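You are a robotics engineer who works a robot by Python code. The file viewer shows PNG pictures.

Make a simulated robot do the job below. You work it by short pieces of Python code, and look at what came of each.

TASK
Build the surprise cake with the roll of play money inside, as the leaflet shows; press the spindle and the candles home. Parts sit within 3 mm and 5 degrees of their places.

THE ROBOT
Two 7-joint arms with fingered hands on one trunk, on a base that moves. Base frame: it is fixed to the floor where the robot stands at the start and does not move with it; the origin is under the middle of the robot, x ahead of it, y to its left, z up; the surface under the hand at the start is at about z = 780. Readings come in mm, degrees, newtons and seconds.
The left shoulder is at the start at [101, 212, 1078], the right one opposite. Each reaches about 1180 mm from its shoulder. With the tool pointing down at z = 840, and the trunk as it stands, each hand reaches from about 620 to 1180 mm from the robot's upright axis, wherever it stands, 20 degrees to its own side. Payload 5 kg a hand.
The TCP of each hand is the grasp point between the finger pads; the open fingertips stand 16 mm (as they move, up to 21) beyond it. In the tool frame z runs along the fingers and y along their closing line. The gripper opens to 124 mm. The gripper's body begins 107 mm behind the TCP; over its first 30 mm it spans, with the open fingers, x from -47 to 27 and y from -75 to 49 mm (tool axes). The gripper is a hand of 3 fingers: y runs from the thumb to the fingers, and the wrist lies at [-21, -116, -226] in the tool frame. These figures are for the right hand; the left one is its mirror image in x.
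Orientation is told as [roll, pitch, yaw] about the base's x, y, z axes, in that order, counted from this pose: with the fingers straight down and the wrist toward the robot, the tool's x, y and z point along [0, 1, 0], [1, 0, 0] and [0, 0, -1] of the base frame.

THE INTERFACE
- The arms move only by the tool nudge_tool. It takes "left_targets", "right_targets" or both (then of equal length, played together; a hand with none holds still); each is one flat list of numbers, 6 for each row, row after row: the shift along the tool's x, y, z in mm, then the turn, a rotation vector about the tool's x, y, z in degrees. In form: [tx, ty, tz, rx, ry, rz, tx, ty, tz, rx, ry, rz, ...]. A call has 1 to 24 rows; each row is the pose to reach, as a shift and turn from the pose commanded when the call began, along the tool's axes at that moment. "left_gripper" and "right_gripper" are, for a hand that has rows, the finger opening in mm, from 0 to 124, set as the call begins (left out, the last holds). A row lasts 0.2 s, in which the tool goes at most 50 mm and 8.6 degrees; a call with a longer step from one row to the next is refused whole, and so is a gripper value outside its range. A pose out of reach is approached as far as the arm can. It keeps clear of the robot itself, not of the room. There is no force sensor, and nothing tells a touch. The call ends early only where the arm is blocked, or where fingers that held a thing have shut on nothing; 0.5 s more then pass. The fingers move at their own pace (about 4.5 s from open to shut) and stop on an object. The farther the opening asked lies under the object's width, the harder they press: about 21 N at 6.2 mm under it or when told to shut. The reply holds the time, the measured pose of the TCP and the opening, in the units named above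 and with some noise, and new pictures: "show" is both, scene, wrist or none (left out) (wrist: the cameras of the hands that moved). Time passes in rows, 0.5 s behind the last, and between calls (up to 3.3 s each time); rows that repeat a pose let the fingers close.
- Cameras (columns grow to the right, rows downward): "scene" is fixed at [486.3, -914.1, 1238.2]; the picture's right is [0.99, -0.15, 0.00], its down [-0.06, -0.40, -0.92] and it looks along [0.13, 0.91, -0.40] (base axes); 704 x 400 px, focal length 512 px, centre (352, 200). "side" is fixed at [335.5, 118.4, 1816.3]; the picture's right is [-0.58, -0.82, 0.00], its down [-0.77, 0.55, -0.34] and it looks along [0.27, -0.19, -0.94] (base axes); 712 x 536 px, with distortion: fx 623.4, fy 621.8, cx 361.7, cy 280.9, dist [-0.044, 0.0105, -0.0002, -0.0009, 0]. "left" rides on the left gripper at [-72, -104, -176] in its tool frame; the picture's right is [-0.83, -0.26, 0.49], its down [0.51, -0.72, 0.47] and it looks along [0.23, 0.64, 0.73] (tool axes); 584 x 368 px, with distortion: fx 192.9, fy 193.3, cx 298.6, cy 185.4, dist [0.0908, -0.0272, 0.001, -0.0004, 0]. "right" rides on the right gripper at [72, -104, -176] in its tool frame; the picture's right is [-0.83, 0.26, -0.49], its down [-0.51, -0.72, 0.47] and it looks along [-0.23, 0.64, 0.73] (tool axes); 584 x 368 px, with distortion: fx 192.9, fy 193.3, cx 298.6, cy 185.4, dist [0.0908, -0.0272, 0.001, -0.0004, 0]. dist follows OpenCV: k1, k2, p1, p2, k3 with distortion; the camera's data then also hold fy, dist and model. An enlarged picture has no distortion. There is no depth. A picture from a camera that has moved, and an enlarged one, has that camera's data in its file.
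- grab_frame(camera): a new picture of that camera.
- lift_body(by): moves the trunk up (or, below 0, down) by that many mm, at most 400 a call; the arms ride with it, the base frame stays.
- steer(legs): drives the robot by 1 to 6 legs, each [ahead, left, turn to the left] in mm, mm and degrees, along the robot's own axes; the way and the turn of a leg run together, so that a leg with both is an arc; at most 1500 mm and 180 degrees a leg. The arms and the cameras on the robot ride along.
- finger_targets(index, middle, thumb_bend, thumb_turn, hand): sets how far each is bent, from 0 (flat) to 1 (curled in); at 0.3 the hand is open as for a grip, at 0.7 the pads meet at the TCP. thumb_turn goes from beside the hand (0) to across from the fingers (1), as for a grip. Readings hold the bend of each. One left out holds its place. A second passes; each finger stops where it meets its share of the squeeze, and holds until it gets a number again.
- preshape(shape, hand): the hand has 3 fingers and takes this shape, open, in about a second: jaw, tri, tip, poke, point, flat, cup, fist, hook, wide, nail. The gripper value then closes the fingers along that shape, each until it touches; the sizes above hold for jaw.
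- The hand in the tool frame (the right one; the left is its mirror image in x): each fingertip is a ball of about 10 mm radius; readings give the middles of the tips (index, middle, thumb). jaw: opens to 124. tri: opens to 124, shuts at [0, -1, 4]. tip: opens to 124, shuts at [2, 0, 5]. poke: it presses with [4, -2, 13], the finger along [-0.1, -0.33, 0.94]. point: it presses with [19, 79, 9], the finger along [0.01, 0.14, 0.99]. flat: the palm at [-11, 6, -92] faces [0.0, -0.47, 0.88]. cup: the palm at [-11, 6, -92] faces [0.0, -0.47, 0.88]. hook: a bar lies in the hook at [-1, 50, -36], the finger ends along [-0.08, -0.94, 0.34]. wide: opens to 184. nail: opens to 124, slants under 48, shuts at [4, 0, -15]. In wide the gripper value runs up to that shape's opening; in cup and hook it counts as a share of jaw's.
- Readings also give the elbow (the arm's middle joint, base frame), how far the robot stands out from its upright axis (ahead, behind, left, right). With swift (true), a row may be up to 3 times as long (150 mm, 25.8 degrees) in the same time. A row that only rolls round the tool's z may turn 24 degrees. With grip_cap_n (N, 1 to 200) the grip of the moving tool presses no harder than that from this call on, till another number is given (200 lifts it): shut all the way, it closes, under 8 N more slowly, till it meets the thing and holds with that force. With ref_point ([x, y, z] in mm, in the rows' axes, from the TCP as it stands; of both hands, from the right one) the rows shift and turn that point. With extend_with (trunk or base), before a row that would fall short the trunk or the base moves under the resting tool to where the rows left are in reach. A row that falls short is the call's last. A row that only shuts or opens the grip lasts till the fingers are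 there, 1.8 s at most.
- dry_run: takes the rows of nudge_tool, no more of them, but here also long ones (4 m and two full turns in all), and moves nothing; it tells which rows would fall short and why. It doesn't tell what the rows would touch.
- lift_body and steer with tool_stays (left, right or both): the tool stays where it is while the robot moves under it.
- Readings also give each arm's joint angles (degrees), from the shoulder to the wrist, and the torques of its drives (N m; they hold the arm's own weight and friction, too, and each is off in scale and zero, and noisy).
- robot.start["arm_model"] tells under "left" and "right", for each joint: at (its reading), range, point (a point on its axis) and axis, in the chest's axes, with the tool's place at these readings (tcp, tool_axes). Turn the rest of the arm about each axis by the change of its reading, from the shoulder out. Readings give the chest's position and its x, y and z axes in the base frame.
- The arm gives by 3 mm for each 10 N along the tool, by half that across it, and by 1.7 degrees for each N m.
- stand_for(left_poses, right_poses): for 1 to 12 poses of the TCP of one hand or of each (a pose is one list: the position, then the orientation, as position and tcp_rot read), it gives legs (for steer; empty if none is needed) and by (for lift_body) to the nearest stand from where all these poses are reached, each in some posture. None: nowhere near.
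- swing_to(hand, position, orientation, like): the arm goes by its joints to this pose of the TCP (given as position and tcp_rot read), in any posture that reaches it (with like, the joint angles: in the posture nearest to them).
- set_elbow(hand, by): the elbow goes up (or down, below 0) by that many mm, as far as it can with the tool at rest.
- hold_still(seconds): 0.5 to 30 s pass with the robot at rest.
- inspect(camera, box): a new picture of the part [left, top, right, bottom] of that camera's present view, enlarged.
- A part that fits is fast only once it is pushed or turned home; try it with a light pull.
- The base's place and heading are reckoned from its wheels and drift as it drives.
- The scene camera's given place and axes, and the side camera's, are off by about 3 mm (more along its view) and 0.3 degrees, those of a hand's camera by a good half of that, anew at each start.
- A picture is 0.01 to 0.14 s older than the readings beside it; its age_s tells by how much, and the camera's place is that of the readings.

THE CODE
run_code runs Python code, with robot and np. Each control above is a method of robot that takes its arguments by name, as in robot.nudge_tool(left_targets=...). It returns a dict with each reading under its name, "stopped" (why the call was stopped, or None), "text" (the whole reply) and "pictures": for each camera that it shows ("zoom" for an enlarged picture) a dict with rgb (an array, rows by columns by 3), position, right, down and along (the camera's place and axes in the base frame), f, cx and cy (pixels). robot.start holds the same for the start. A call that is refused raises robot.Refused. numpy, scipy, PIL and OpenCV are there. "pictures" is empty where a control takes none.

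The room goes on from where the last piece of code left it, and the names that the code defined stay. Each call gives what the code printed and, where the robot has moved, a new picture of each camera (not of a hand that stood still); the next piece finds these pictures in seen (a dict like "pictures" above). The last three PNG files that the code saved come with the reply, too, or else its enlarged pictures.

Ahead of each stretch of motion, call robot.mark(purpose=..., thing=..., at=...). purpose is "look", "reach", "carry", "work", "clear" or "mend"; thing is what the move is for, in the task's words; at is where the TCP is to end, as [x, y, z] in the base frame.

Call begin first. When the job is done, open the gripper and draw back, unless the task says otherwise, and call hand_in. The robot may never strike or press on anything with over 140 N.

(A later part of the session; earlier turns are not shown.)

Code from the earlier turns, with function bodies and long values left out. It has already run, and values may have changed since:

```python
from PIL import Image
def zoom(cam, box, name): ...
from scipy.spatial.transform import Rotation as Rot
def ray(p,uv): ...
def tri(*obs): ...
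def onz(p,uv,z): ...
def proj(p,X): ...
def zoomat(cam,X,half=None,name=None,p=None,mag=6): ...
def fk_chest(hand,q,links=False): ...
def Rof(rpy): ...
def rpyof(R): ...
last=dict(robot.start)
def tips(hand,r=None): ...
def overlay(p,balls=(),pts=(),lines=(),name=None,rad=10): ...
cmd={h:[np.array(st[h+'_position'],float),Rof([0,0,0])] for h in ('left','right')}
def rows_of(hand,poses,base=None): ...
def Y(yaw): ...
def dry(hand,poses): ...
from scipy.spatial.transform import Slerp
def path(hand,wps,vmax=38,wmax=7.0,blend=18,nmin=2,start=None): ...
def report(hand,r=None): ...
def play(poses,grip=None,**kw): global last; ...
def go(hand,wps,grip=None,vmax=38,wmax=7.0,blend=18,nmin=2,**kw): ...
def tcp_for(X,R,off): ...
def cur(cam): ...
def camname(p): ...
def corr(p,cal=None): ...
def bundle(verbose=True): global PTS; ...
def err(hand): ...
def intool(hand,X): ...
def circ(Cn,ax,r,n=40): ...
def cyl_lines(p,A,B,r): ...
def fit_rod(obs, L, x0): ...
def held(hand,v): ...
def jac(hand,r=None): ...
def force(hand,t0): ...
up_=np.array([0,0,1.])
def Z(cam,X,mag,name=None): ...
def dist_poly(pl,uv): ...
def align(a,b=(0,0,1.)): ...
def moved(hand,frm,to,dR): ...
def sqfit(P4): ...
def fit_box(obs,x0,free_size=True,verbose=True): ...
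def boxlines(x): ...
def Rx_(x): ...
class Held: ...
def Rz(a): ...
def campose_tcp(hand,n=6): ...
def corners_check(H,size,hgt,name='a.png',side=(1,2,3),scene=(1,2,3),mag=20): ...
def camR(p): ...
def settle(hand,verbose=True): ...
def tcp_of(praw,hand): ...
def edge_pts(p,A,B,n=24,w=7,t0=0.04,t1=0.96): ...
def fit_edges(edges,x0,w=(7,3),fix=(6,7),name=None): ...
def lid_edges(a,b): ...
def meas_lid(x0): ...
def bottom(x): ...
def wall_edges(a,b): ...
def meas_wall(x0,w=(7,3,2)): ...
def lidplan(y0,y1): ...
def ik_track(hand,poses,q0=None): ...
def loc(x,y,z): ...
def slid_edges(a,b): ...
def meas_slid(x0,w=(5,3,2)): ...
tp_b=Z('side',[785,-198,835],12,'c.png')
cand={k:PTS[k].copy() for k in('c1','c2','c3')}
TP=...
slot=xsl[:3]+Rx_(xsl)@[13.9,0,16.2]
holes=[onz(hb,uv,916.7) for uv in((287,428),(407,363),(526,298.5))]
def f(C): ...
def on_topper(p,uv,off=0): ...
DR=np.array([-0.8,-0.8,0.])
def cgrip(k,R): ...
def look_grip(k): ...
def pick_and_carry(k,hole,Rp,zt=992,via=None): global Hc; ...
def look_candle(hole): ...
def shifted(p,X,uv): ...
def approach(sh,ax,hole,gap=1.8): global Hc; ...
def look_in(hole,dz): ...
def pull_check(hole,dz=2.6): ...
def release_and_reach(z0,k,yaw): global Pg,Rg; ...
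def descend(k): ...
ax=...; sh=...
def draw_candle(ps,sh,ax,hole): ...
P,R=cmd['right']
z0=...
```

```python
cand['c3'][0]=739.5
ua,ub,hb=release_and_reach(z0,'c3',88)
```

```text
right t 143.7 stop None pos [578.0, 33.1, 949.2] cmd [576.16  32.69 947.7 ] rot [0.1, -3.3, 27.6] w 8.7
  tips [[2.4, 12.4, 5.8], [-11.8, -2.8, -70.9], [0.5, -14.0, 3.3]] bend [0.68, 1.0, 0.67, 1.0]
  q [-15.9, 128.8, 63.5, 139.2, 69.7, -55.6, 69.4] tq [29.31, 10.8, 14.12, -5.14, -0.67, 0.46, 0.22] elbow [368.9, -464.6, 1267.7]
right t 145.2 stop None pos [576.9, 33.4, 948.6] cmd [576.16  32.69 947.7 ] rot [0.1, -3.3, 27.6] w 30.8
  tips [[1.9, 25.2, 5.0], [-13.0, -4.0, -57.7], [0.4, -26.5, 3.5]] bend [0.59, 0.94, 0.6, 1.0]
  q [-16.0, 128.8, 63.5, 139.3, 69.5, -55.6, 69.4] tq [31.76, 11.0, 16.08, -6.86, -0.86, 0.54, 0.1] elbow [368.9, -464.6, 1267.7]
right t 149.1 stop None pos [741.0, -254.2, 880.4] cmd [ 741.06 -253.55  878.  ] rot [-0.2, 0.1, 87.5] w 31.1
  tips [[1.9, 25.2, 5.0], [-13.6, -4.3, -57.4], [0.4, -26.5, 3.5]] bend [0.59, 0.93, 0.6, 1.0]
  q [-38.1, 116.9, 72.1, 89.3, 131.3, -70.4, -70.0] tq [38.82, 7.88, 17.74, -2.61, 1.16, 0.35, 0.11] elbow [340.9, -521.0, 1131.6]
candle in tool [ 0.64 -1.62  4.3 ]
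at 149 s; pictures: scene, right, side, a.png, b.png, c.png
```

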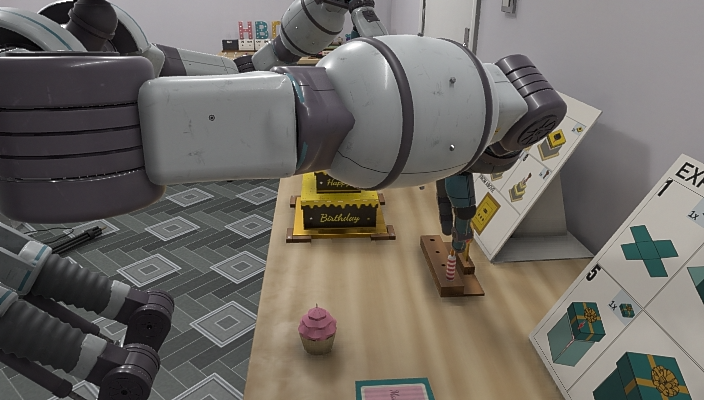

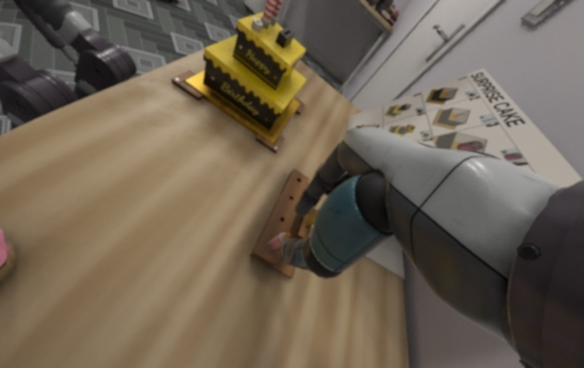

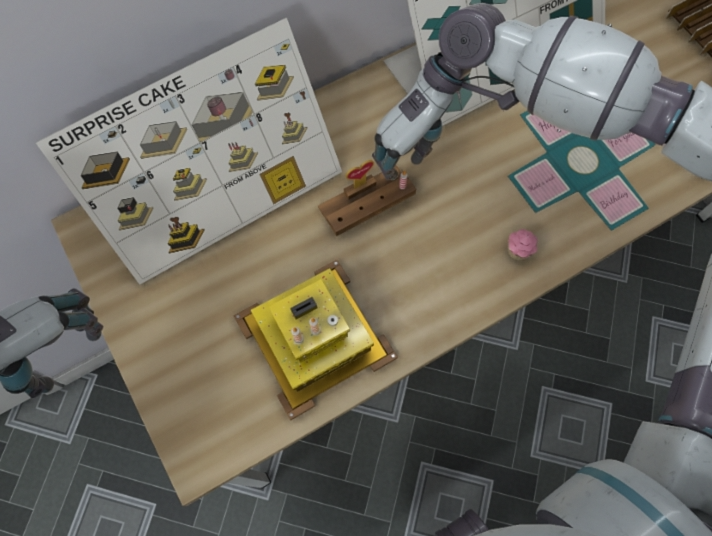

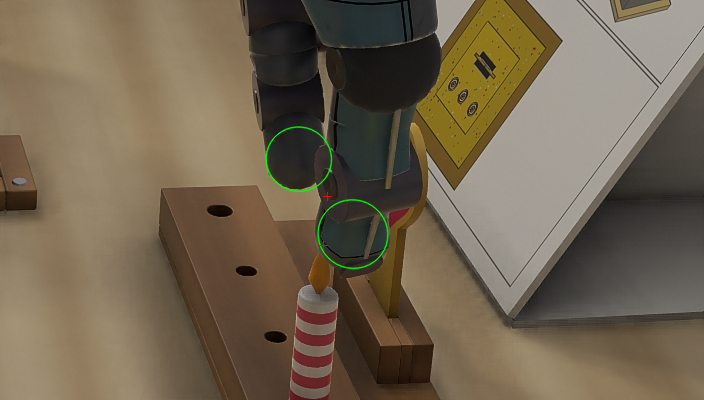

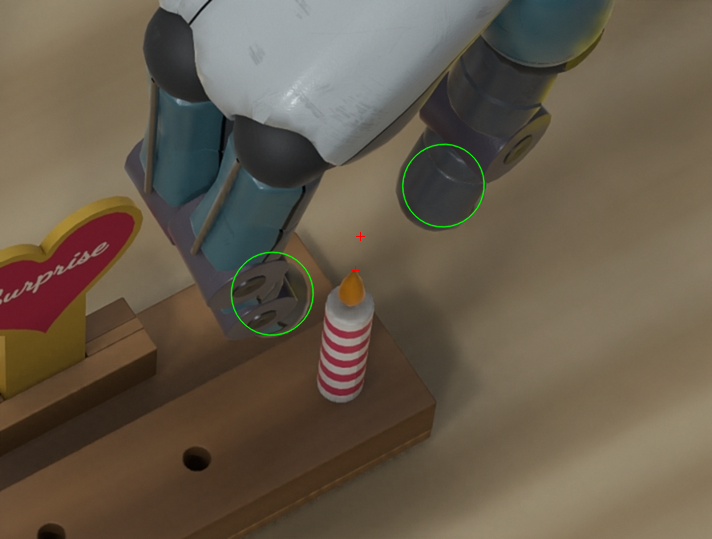

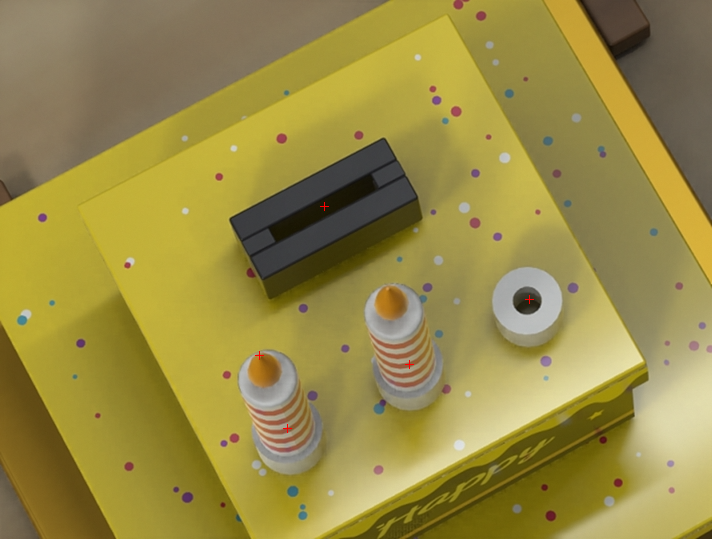

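```python
holes[2]=onz(hb,(527.5,300.5),916.7);print(holes[2])
ua,ub,uc=descend('c3')
```

```text
[573.44   6.24 916.7 ]
right t 150.6 stop None pos [741.9, -255.5, 834.3] cmd [ 742.  -254.2  833. ] rot [-0.2, 0.1, 87.5] w 31.1
  tips [[1.9, 25.2, 5.0], [-13.6, -4.3, -57.4], [0.4, -26.5, 3.5]] bend [0.59, 0.93, 0.6, 1.0]
  q [-41.0, 117.0, 70.6, 89.1, 131.1, -67.0, -72.6] tq [38.5, 7.73, 20.8, -2.36, 1.18, 0.18, 0.18] elbow [345.1, -524.7, 1117.5]
candle in tool [ 1.6  -0.36  4.3 ]
at 151 s; pictures: scene, right, side, a.png, b.png, c.png
```

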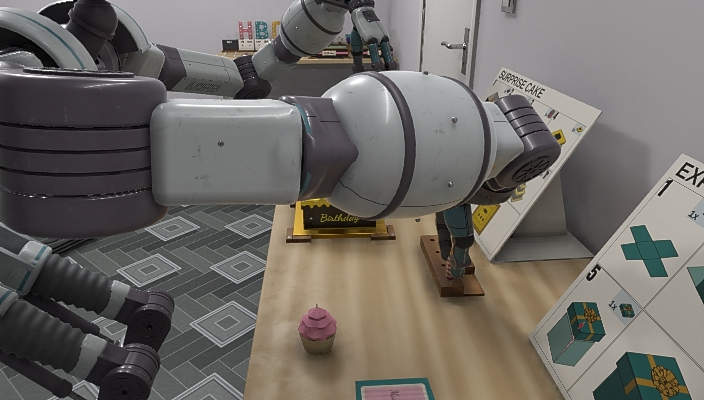

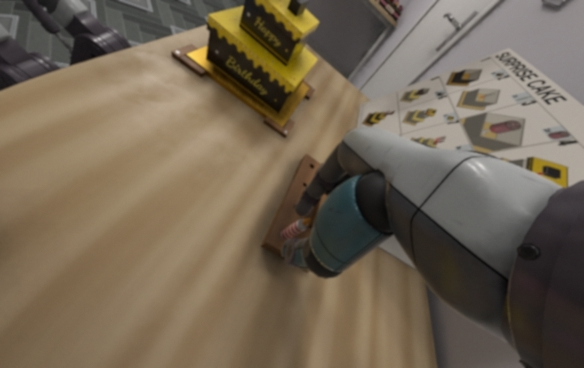

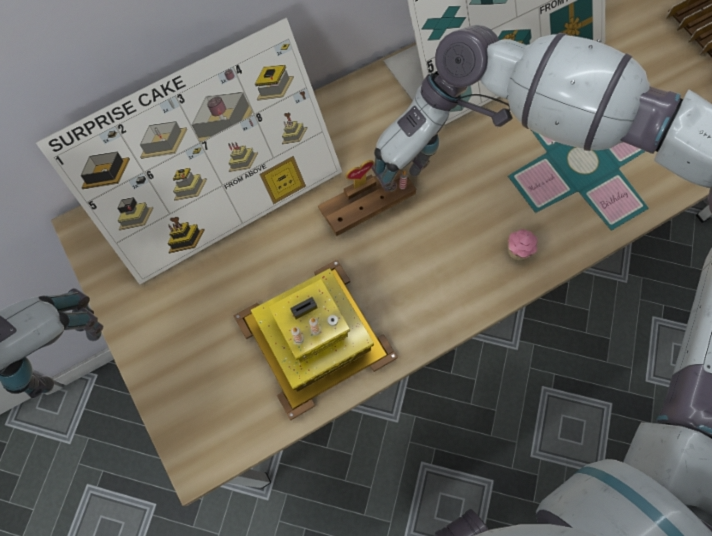

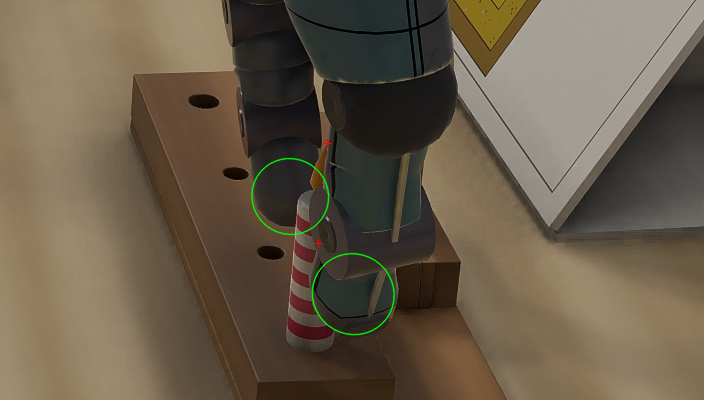

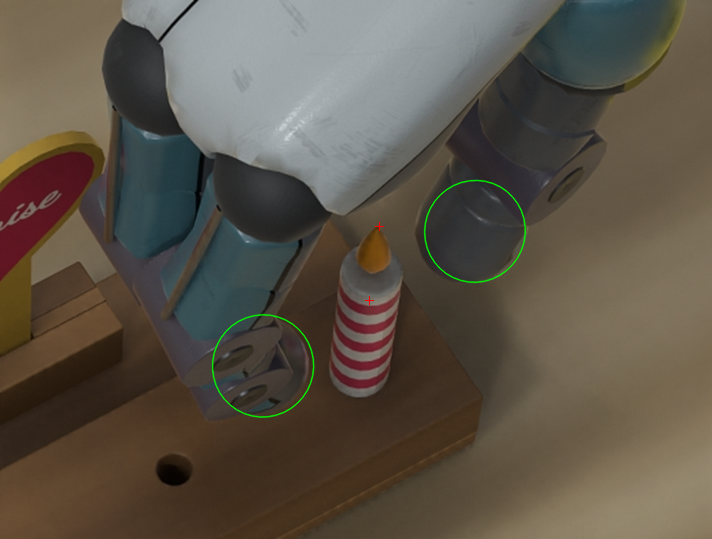

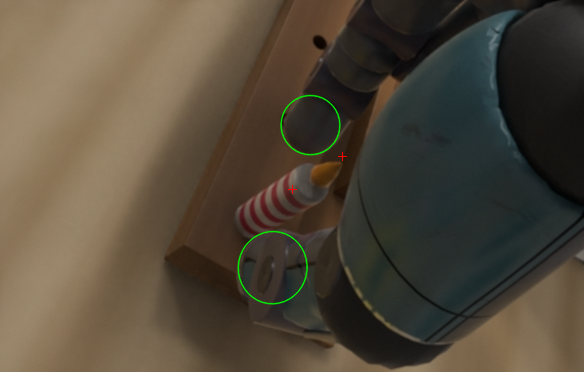

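```python
Rp=Rof([0,-3.3,28]);hole=holes[2]
P,R=cmd['right']
r=play({'right':[(P,R)]},{'right':0},grip_cap_n=14)
assert 6<last['right_width']<13
off=np.array([2.0,-2.0,last['right_position'][2]-802.0])
Pe=tcp_for(hole-DR,Rp,off)
robot.mark(purpose='carry',thing='candle',at=[float(x) for x in Pe])
up=[(P+[0,0,d],R) for d in (3,9,18)]
wps=[(P+[0,0,65],R),([680,-160,975],Y(62)),([Pe[0]+12,Pe[1]-25,990],Rp),([Pe[0]-1.5,Pe[1],986],Rp),(Pe+[-1.8,-0.3,14],Rp)]
r=play({'right':up+path('right',wps,vmax=28,blend=8,start=up[-1])})
Hc=Held('right',held('right',off),np.eye(3))
ua,ub,ul,uc=look_candle(hole);Image.fromarray(uc['rgb']).save('c.png')
X=Hc.pose()[0]+DR
for p in (ua,ub): print('hole,tip,shoulder,top,flame',np.round(proj(p,[hole,X-9*up_,X,X+42*up_,X+58.7*up_]),1).tolist())
```

```text
right t 152.5 stop None pos [741.8, -255.0, 833.9] cmd [ 742.  -254.2  833. ] rot [-0.2, 0.1, 87.5] w 9.4
  tips [[4.1, 10.1, 5.4], [-13.2, -3.4, -64.9], [-0.2, -15.7, 2.3]] bend [0.69, 0.98, 0.65, 1.0]
  q [-41.0, 117.0, 70.6, 89.2, 131.2, -67.0, -72.6] tq [39.33, 7.62, 19.2, -2.62, 1.09, 0.19, 0.26] elbow [345.1, -524.7, 1117.5]
right t 157.2 stop None pos [576.3, 5.1, 963.8] cmd [573.52   5.05 962.66] rot [0.0, -3.6, 27.8] w 8.6
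  tips [[4.2, 11.4, 5.0], [-12.8, -3.6, -71.0], [1.3, -16.1, 3.3]] bend [0.69, 1.0, 0.66, 1.0]
  q [-16.0, 123.6, 65.8, 139.6, 73.1, -57.1, 63.1] tq [30.3, 12.5, 16.11, -7.13, -0.64, 0.65, 0.09] elbow [342.3, -490.5, 1243.4]
shoulder by readings [574.57   6.07 931.84]
hole,tip,shoulder,top,flame [[349.5, 318.1], [353.8, 293.5], [353.0, 257.2], [349.3, 84.3], [347.8, 13.9]]
hole,tip,shoulder,top,flame [[365.4, 314.0], [360.2, 296.0], [357.5, 279.0], [344.2, 195.4], [338.6, 160.0]]
at 157 s; pictures: scene, right, side, a.png, b.png, c.png
```

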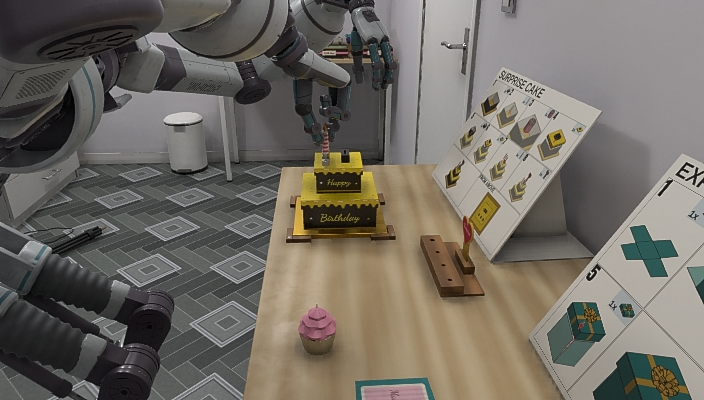

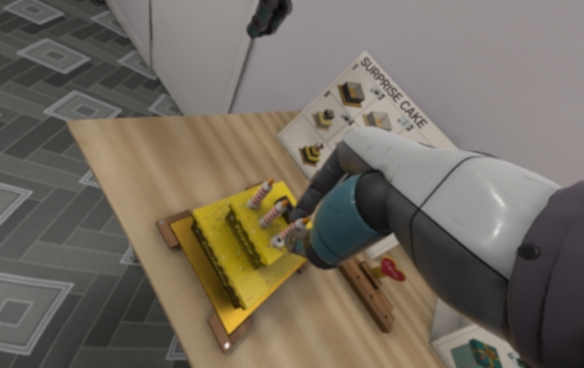

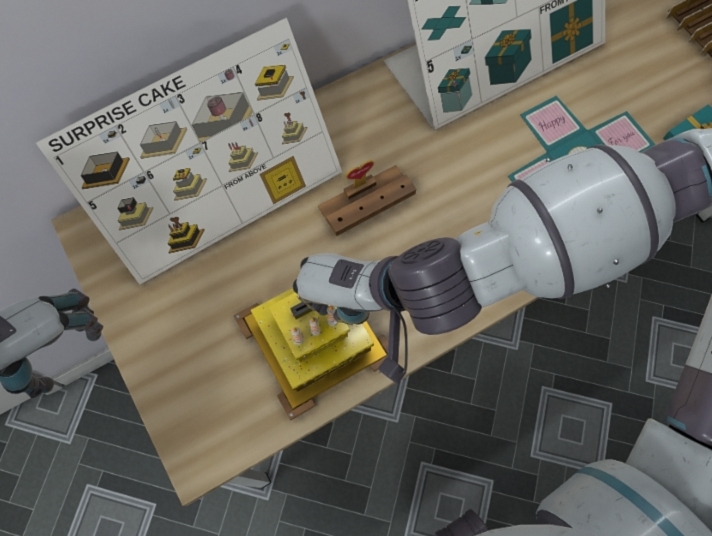

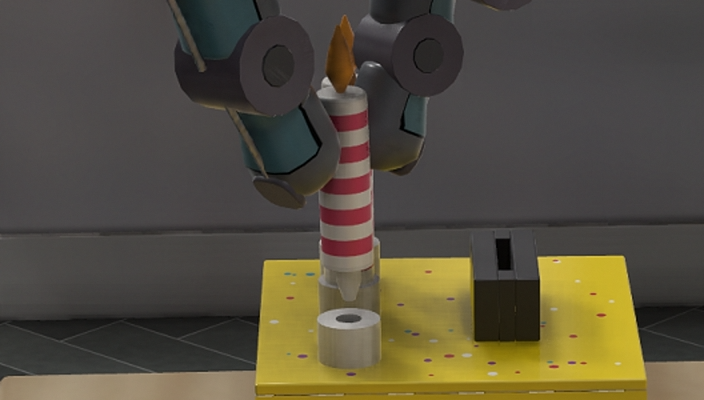

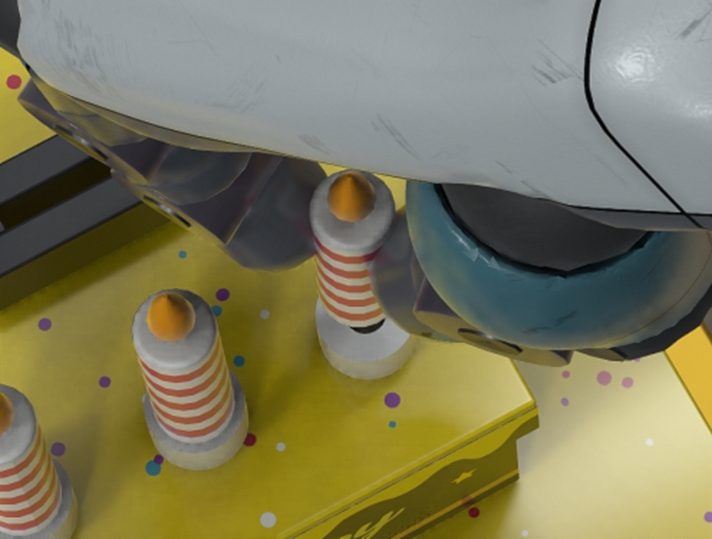

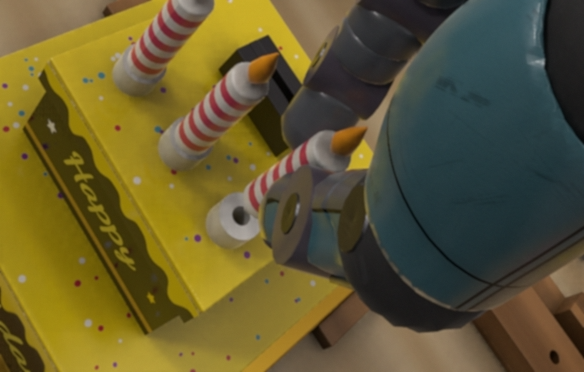

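```python
ua2=shifted(ua,holes[2],(349,318.5))
sh,ax=fit_rod([(ua2,(349.5,298),-9,1),(ua2,(348,263),0,1),(ua2,(342,93),42,1),(ua2,(339,21),58.5,.7),(ub,(351,171),58.5,1),(ub,(352,210),42,1),(ub,(358,287),0,1)],58.7,holes[2]+[0,0,14])
draw_candle((ua2,ub),sh,ax,holes[2]);print(sh-9*ax,holes[2])
```

```text
shift [-0.48  0.44]
shoulder [573.63   6.68 930.38] tilt deg [-1.04 -1.12] res [ 0.08  0.19  0.1  -0.02 -0.06 -0.36  0.01  0.23 -0.07  0.25  0.11 -0.44  0.02  0.31]
[573.8    6.86 921.39] [573.44   6.24 916.7 ]
at 157 s; pictures: a.png, b.png
```

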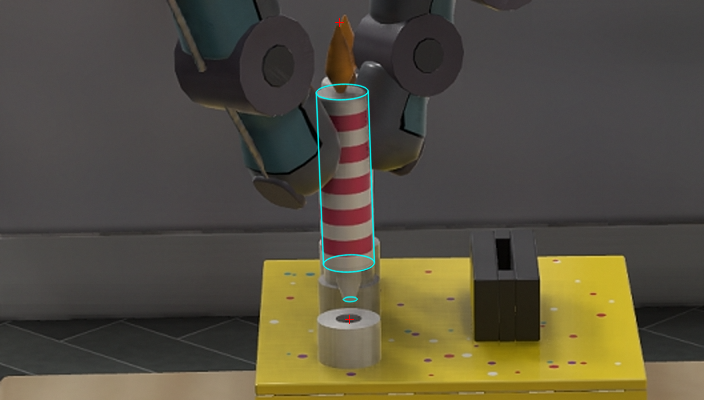

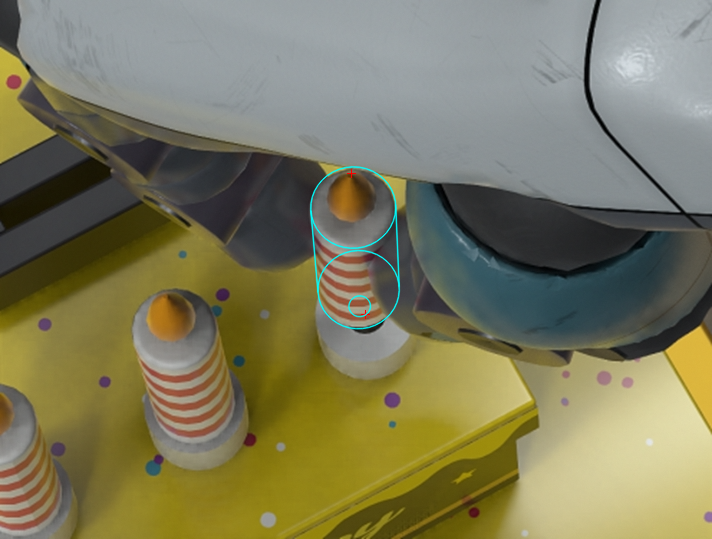

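```python
tq0=np.array(last['right_joint torques'])
Hc=Held('right',sh-DR,align(ax).T)
P,R=moved('right',sh-9*ax,holes[2]+[0.3,0,3.0],align(ax))
robot.mark(purpose='work',thing='candle',at=[float(x) for x in P-[0,0,12]])
ps=path('right',[(P,R)],vmax=3,wmax=1.3)+[(P-[0,0,d],R) for d in (1.3,2.8,4.5,6.5)]
r=play({'right':ps})
ua,ub,ul=look_in(holes[2],5.5)
```

```text
right t 159.0 stop None pos [575.7, 5.8, 955.6] cmd [574.21   5.23 954.5 ] rot [-0.7, -1.9, 27.8] w 8.6
  tips [[4.2, 11.4, 5.0], [-12.8, -3.6, -71.0], [1.3, -16.1, 3.3]] bend [0.69, 1.0, 0.66, 1.0]
  q [-16.2, 124.7, 65.2, 139.1, 73.6, -57.6, 62.9] tq [30.59, 10.37, 16.01, -6.13, -0.92, 0.64, 0.42] elbow [347.5, -486.0, 1248.1]
by readings [-1.09  0.32  5.48] [0.14 0.29] F [0.15 0.07 0.75]
at 159 s; pictures: scene, right, side, a.png, b.png, c.png
```

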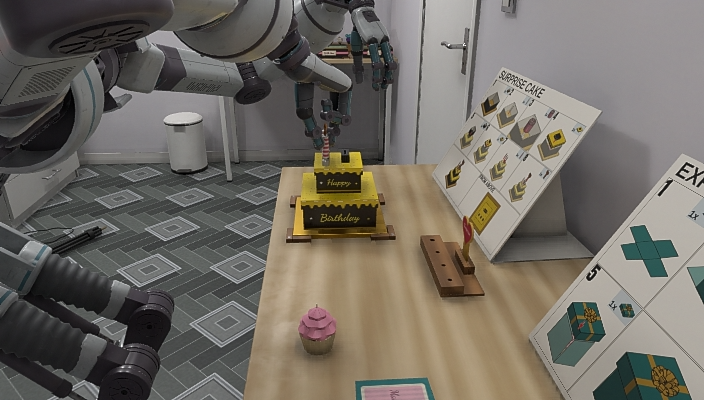

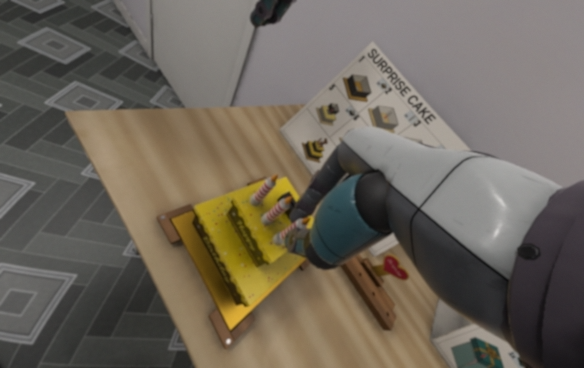

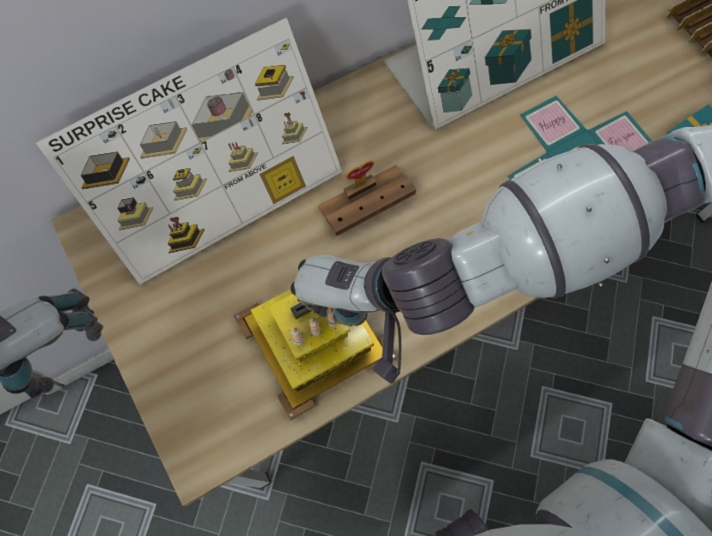

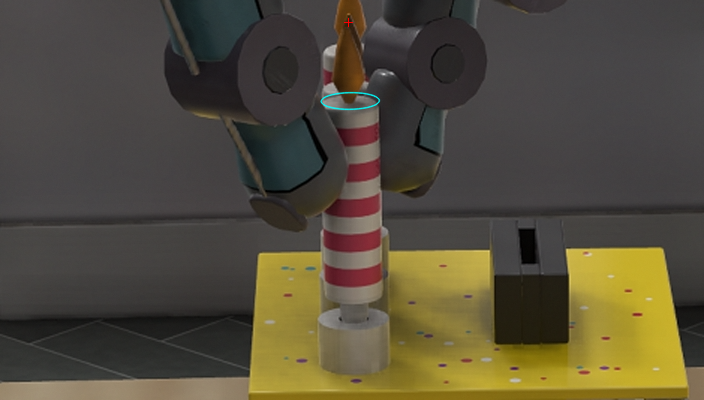

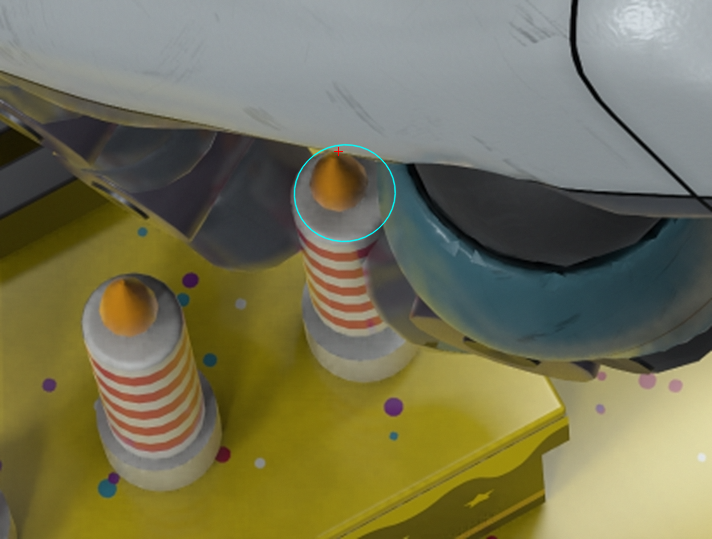

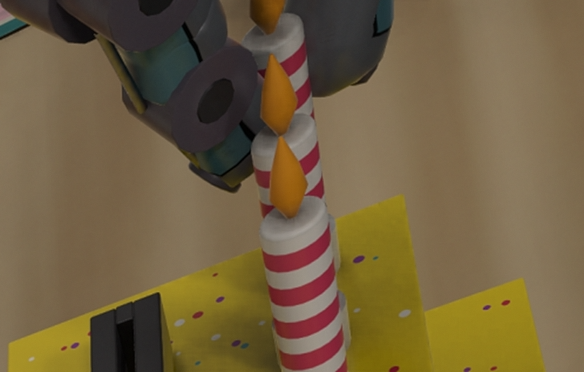

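```python
P,R=cmd['right']
r=play({'right':[(P+np.array([-0.5,-0.4,0])*min(1,d/5)-[0,0,d],R) for d in (1.2,3,5,7,9,10.8,12)]},grip_cap_n=17)
ua,ub,ul=look_in(holes[2],0)
Image.open('a.png').save('c.png')
if (Hc.pose()[0]-holes[2])[2]<0.8: z0=pull_check(holes[2],2.3)
```

```text
right t 160.9 stop None pos [574.8, 6.4, 949.2] cmd [573.71   4.83 942.5 ] rot [-0.8, -2.3, 27.9] w 7.3
  tips [[3.0, 10.5, 5.7], [-12.8, -3.6, -71.0], [0.5, -14.9, 3.1]] bend [0.68, 1.0, 0.66, 1.0]
  q [-17.1, 124.6, 65.1, 139.5, 72.1, -57.5, 63.6] tq [23.65, 12.72, 10.42, -2.5, 0.42, -0.11, 0.08] elbow [348.6, -490.1, 1242.4]
by readings [-1.76  0.98 -0.93] [-0.26  0.19] F [ -1.28   0.47 -12.83]
right t 162.1 stop None pos [574.9, 6.5, 952.2] cmd [573.71   4.83 951.5 ] rot [-0.7, -1.9, 28.0] w 5.9
  tips [[3.0, 10.5, 5.7], [-12.8, -3.6, -71.0], [0.5, -14.9, 3.1]] bend [0.68, 1.0, 0.67, 1.0]
  q [-16.6, 124.6, 65.1, 139.4, 73.0, -57.7, 63.2] tq [30.66, 10.69, 14.84, -6.93, -0.76, 0.57, 0.17] elbow [347.8, -489.0, 1243.1]
F [ 0.6  -0.19 -0.75]
at 162 s; pictures: scene, right, side, c.png, a.png, b.png
```

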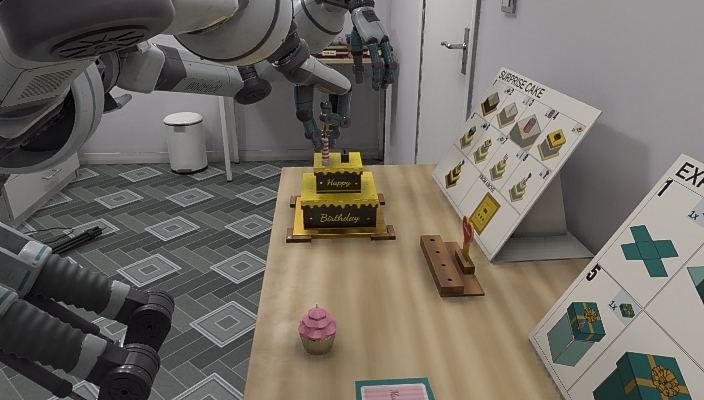

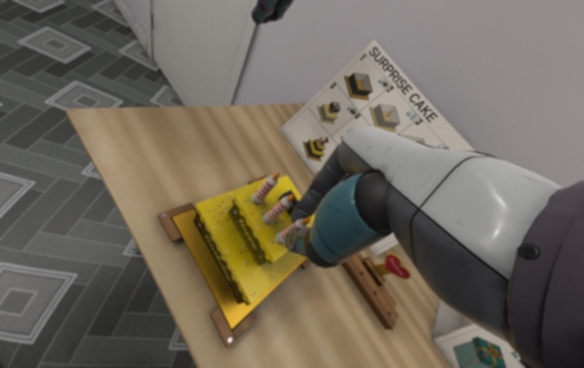

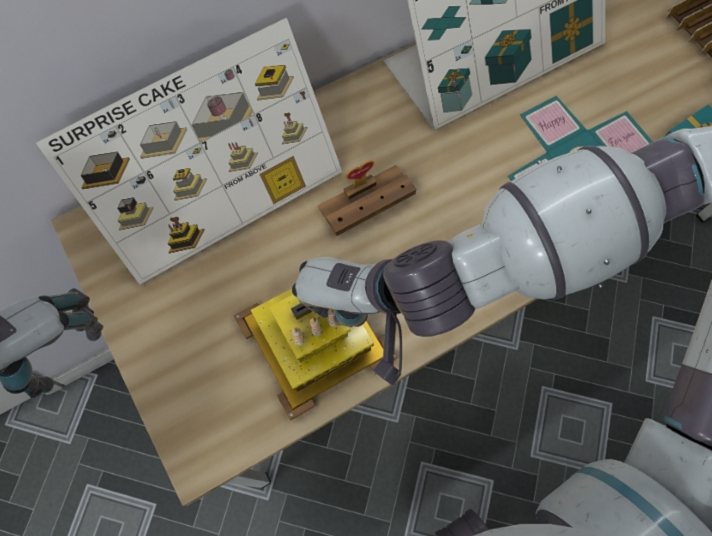

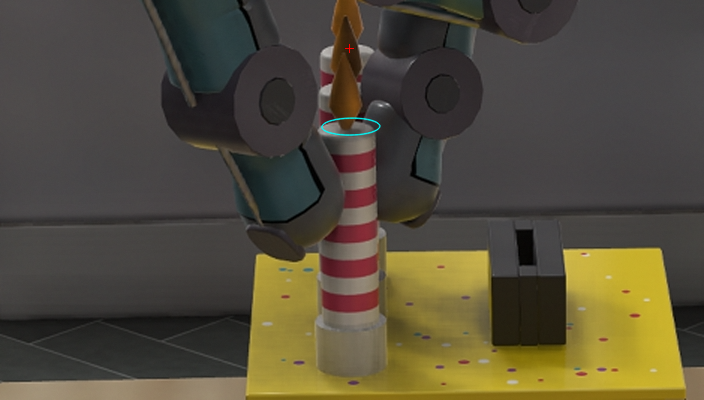

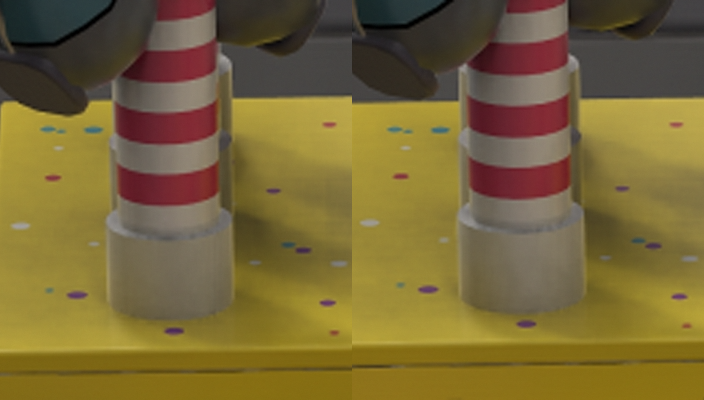

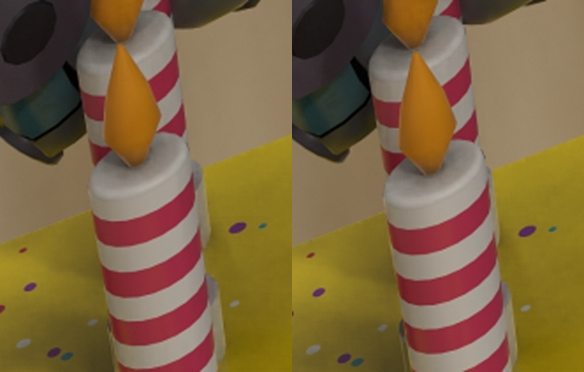

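```python
topc=np.array([786.7,-194.4,856.0])
Rg=Rof([0,-3.5,-10.5]);Pg=tcp_for(topc-DR,Rg,[1.7,-1.0,4.0])-np.array([1.2,0,0.8])
P,R=cmd['right']
r=dry('right',[(P+[0,0,60],R),(Pg+[0,0,80],Rg),(Pg,Rg),(Pg+[0,0,160],Rg),([614,30,1020],Rof([0,-5,-14])),([614,30,975],Rof([0,-5,-14]))])
assert 'every row' in r['text']
P=np.array([P[0],P[1],z0-0.8])
r=go('right',[(P,R)],vmax=2.5)
robot.mark(purpose='clear',thing='candle',at=[float(x) for x in P+[0,0,55]])
r=play({'right':[(P,R)]},{'right':28})
robot.mark(purpose='reach',thing='heart topper',at=[float(x) for x in Pg])
Rm=Slerp([0,1],Rot.from_matrix([R,Rg]))(0.5).as_matrix()
r=go('right',[(P+[0,0,62],R),([680,-95,1000],Rm),(Pg+[0,0,90],Rg),(Pg+[0,0,42],Rg)],vmax=30,blend=9)
X=np.array([topc[0],topc[1],last['right_position'][2]-4.3]);print('topper in tool',intool('right',X-DR))
T=tips('right')+DR
ua=Z('scene',topc+[0,0,25],4.5);ub=Z('side',topc+[0,0,10],7)
for p,n in((ua,'a.png'),(ub,'b.png')): overlay(p,T[[0,2]],[X,topc],name=n)
hb=Z('side',slot,16,'c.png');ha=Z('scene',slot,16)
```

```text
every row is in reach
right fingertips at the last pose, as now bent (base frame): [[627.0, 31.0, 972.0], [603.0, 20.0, 1047.0], [602.0, 35.0, 972.0]]
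right t 163.0 stop None pos [573.9, 7.1, 951.4] cmd [573.71   4.83 948.4 ] rot [-0.7, -2.0, 28.0] w 5.9
  tips [[3.0, 10.5, 5.7], [-12.8, -3.6, -71.0], [0.5, -14.9, 3.1]] bend [0.68, 1.0, 0.67, 1.0]
  q [-16.7, 124.6, 65.0, 139.4, 72.7, -57.6, 63.3] tq [28.35, 11.07, 13.88, -5.04, -0.69, 0.56, 0.14] elbow [350.8, -486.2, 1243.3]
right t 164.7 stop None pos [574.8, 6.6, 949.0] cmd [573.71   4.83 948.4 ] rot [-0.7, -2.0, 27.9] w 28.3
  tips [[1.5, 24.7, 4.3], [-13.1, -5.6, -59.5], [-0.1, -24.4, 3.1]] bend [0.6, 0.94, 0.6, 1.0]
  q [-16.7, 124.6, 65.0, 139.4, 72.6, -57.6, 63.4] tq [30.55, 11.38, 14.86, -6.22, -0.72, 0.56, 0.14] elbow [350.8, -486.2, 1243.3]
right t 168.4 stop None pos [787.7, -196.7, 903.0] cmd [ 786.73 -195.41  901.25] rot [0.0, -3.8, -10.6] w 28.6
  tips [[1.5, 24.7, 4.3], [-12.8, -4.2, -57.5], [-0.1, -24.4, 3.1]] bend [0.6, 0.93, 0.6, 1.0]
  q [-23.0, 121.7, 57.4, 114.0, 61.9, -62.2, 74.7] tq [36.9, 12.23, 18.18, -4.23, -0.97, 0.39, 0.14] elbow [347.2, -500.6, 1200.6]
topper in tool [ 3.01 -1.05  4.24]
at 168 s; pictures: scene, right, side, a.png, b.png, c.png
```

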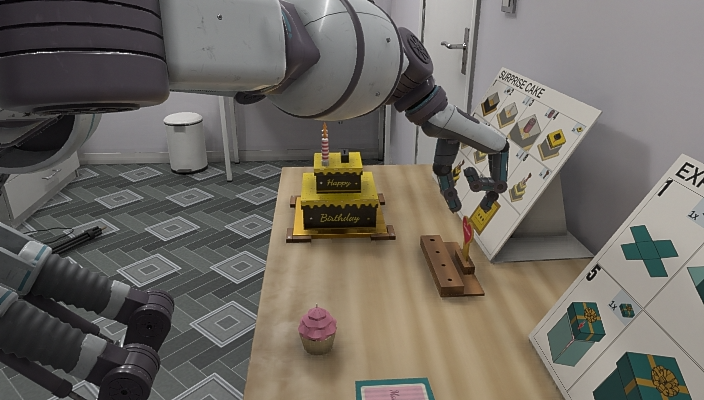

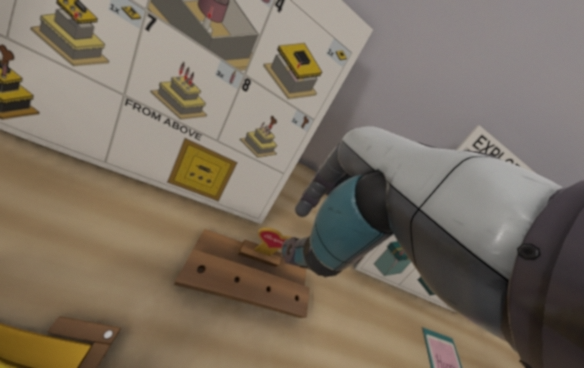

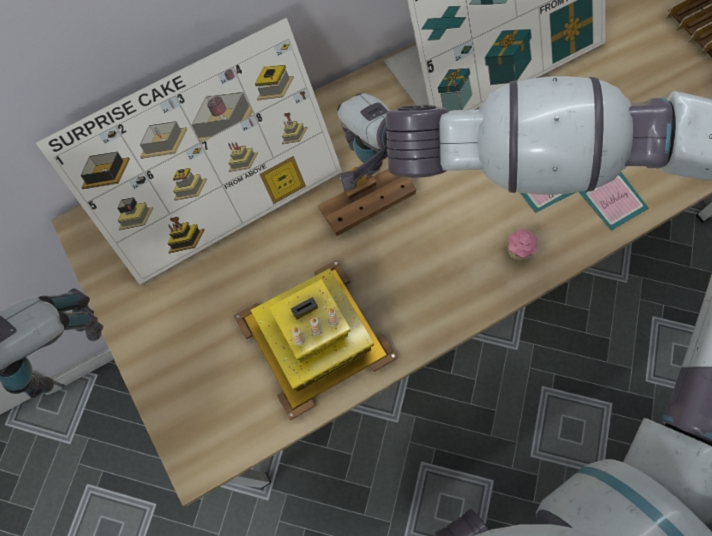

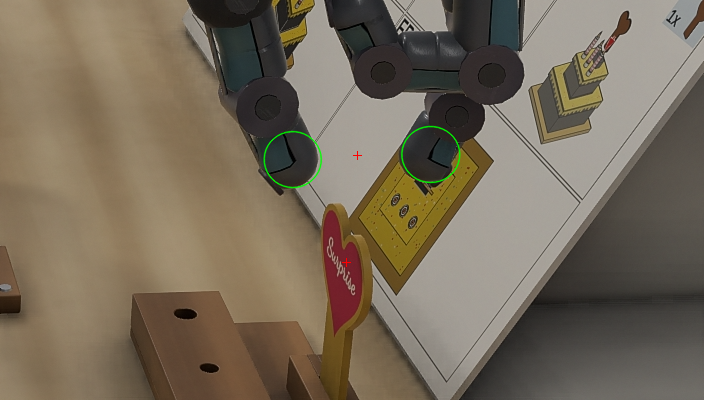

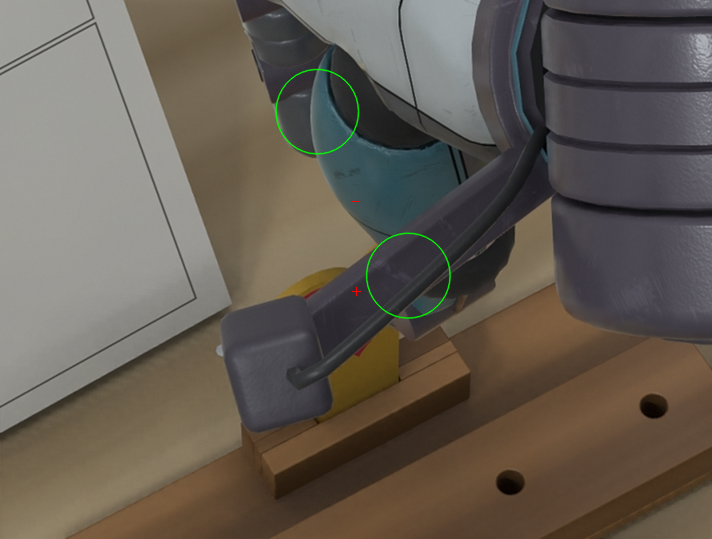

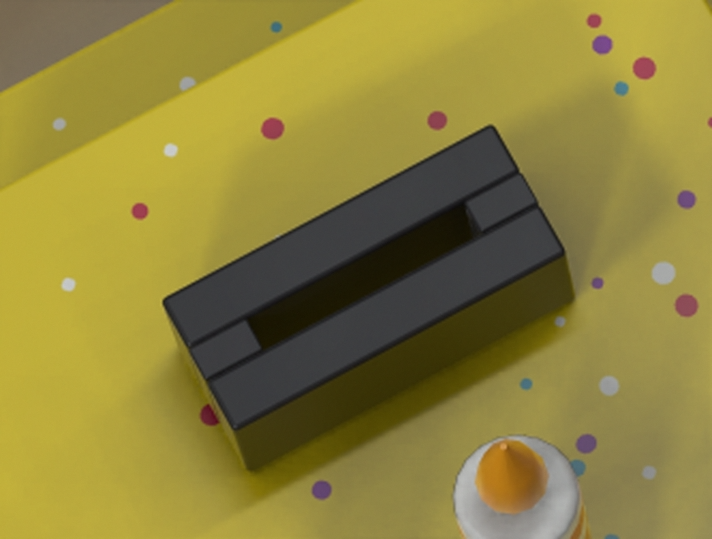

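```python
SC=np.array([onz(hb,uv,922.3) for uv in[(247,318),(465,203),(481,234),(263,350)]]);slot=SC.mean(0)
BK=np.array([onz(hb,uv,922.3) for uv in[(163,300),(493,124),(566,252),(235,430)]])
print(slot,BK.mean(0),np.linalg.norm(SC[0]-SC[1]),np.linalg.norm(SC[1]-SC[2]),np.linalg.norm(BK[0]-BK[1]),np.linalg.norm(BK[1]-BK[2]))
d=(BK[0]+BK[3]-BK[1]-BK[2]);slota=np.degrees(np.arctan2(d[1],d[0]))-90;print(slota)
print(np.linalg.norm((on_topper(tp_b,(266,380))-on_topper(tp_b,(403,300)))[:2]))
P,R=cmd['right'];P=P+R@np.array([1.0,-0.3,0]);P[2]=859.0
r=go('right',[(P,R)],vmax=13)
X=np.array([topc[0],topc[1],last['right_position'][2]-4.3]);c=intool('right',X-DR);print('topper in tool',c)
if abs(c[1]+1)<1.5:
    r=play({'right':[(P,R)]},{'right':0},grip_cap_n=12)
T=tips('right')+DR
ua=Z('scene',topc+[0,0,-15],5);uc=Z('right',topc+[0,0,-20],3)
for p,n in((ua,'a.png'),(uc,'b.png')): overlay(p,T[[0,2]],[TP['tip'][0],TP['st-'][0],TP['notch'][0]],name=n)
```

```text
[613.39  30.43 922.3 ] [613.37  30.38 922.3 ] 24.732684943636617 3.690462220016835 37.601783850922416 15.590827783580687
-5.615671984910037
23.992549802259614
right t 170.0 stop None pos [787.3, -193.3, 860.8] cmd [ 786.62 -194.37  859.  ] rot [0.0, -3.8, -10.6] w 28.6
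  tips [[1.5, 24.7, 4.3], [-12.8, -4.2, -57.5], [-0.1, -24.4, 3.1]] bend [0.6, 0.93, 0.6, 1.0]
  q [-25.9, 122.2, 55.6, 114.3, 57.5, -59.9, 78.2] tq [38.32, 11.8, 18.7, -2.85, -1.17, 0.31, 0.19] elbow [359.4, -502.5, 1187.0]
topper in tool [-0.26 -0.03  4.31]
right t 171.9 stop None pos [787.6, -193.5, 860.8] cmd [ 786.62 -194.37  859.  ] rot [0.0, -3.8, -10.6] w 0.0
  tips [[3.8, 6.5, 6.0], [-13.3, -4.3, -63.7], [2.4, -11.0, 3.6]] bend [0.69, 0.96, 0.69, 1.0]
  q [-25.9, 122.2, 55.5, 114.3, 57.4, -59.9, 78.3] tq [36.72, 11.35, 19.13, -3.08, -0.91, 0.35, 0.07] elbow [359.4, -502.5, 1187.0]
at 172 s; pictures: scene, right, side, a.png, b.png
```

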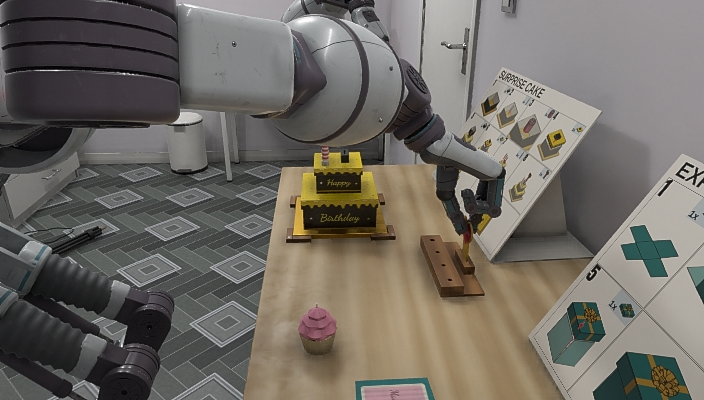

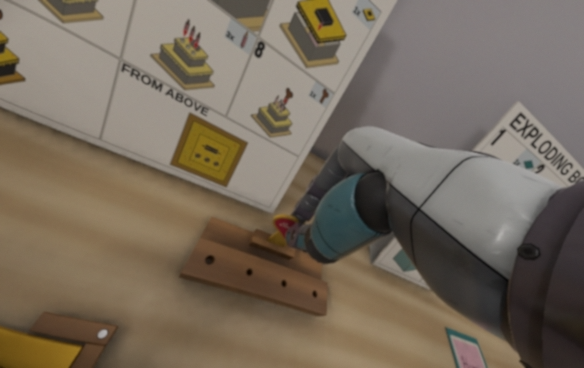

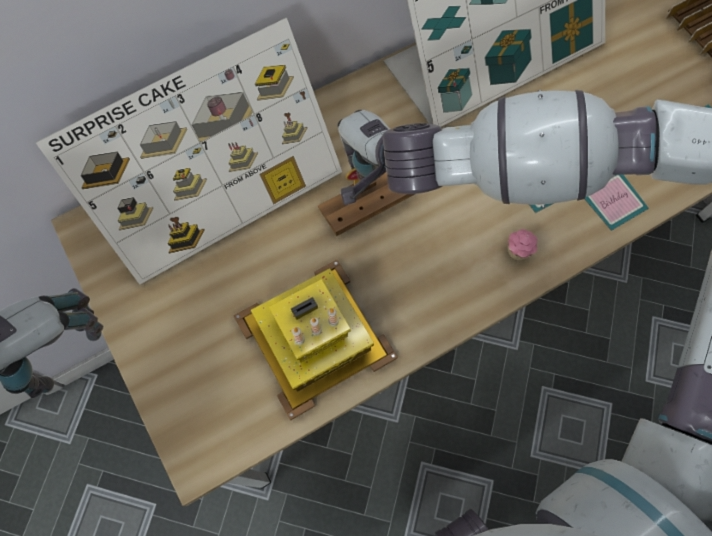

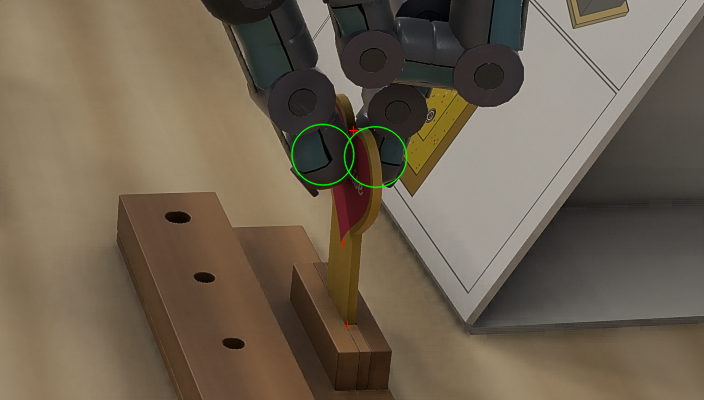

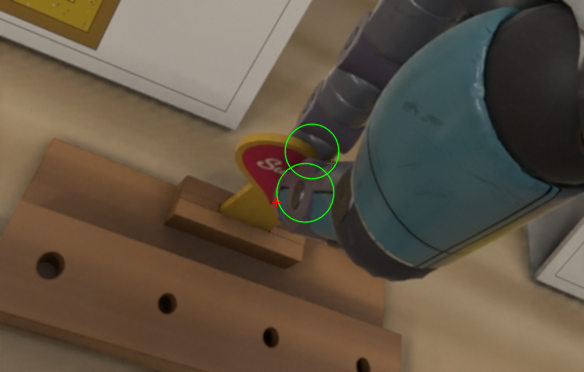

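```python
Ht=Held('right',np.array([786.7,-194.5,785.6])-DR,Rz(-4.4));print(Ht.p)
Pe,Re=Ht.target(np.array([slot[0],slot[1],906.3])-DR,Rz(slota));print(Pe,rpyof(Re))
robot.mark(purpose='carry',thing='heart topper',at=[float(x) for x in Pe])
P,R=cmd['right']
up=[(P+[0,0,d],R) for d in (2,7,14,23)]
wps=[(P+[0,0,75],R),([700,-90,1012],Re),([Pe[0]+8,Pe[1]-18,1026],Re),([Pe[0],Pe[1],1022],Re),(Pe+[0,0,25],Re)]
r=play({'right':up+path('right',wps,vmax=26,blend=8,start=up[-1])})
Ht.show();X=Ht.pose()[0]+DR
ua=Z('scene',X+[0,0,32],6.5,'a.png');ul=Z('left',X+[0,0,18],6,'b.png');uc=Z('right',X+[0,0,12],4,'c.png')
```

```text
[-0.21 -5.05 75.03]
[613.3   30.57 979.7 ] [ -0.    -3.5  -11.72]
right t 176.5 stop None pos [614.8, 30.9, 1005.6] cmd [ 613.3    30.57 1004.7 ] rot [0.1, -3.8, -12.3] w 0.0
  tips [[4.0, 5.6, 5.0], [-13.1, -3.0, -71.0], [0.1, -10.4, 3.2]] bend [0.69, 1.0, 0.69, 1.0]
  q [-12.3, 141.1, 68.4, 132.8, 76.7, -82.1, 105.0] tq [32.76, 6.62, 15.2, -7.62, -1.42, -0.37, 0.09] elbow [406.2, -388.0, 1326.1]
  held [614.72  30.83 930.4 ] yaw,ry,rx [-6.09 -0.02  0.1 ]
at 177 s; pictures: scene, right, side, a.png, b.png, c.png
```

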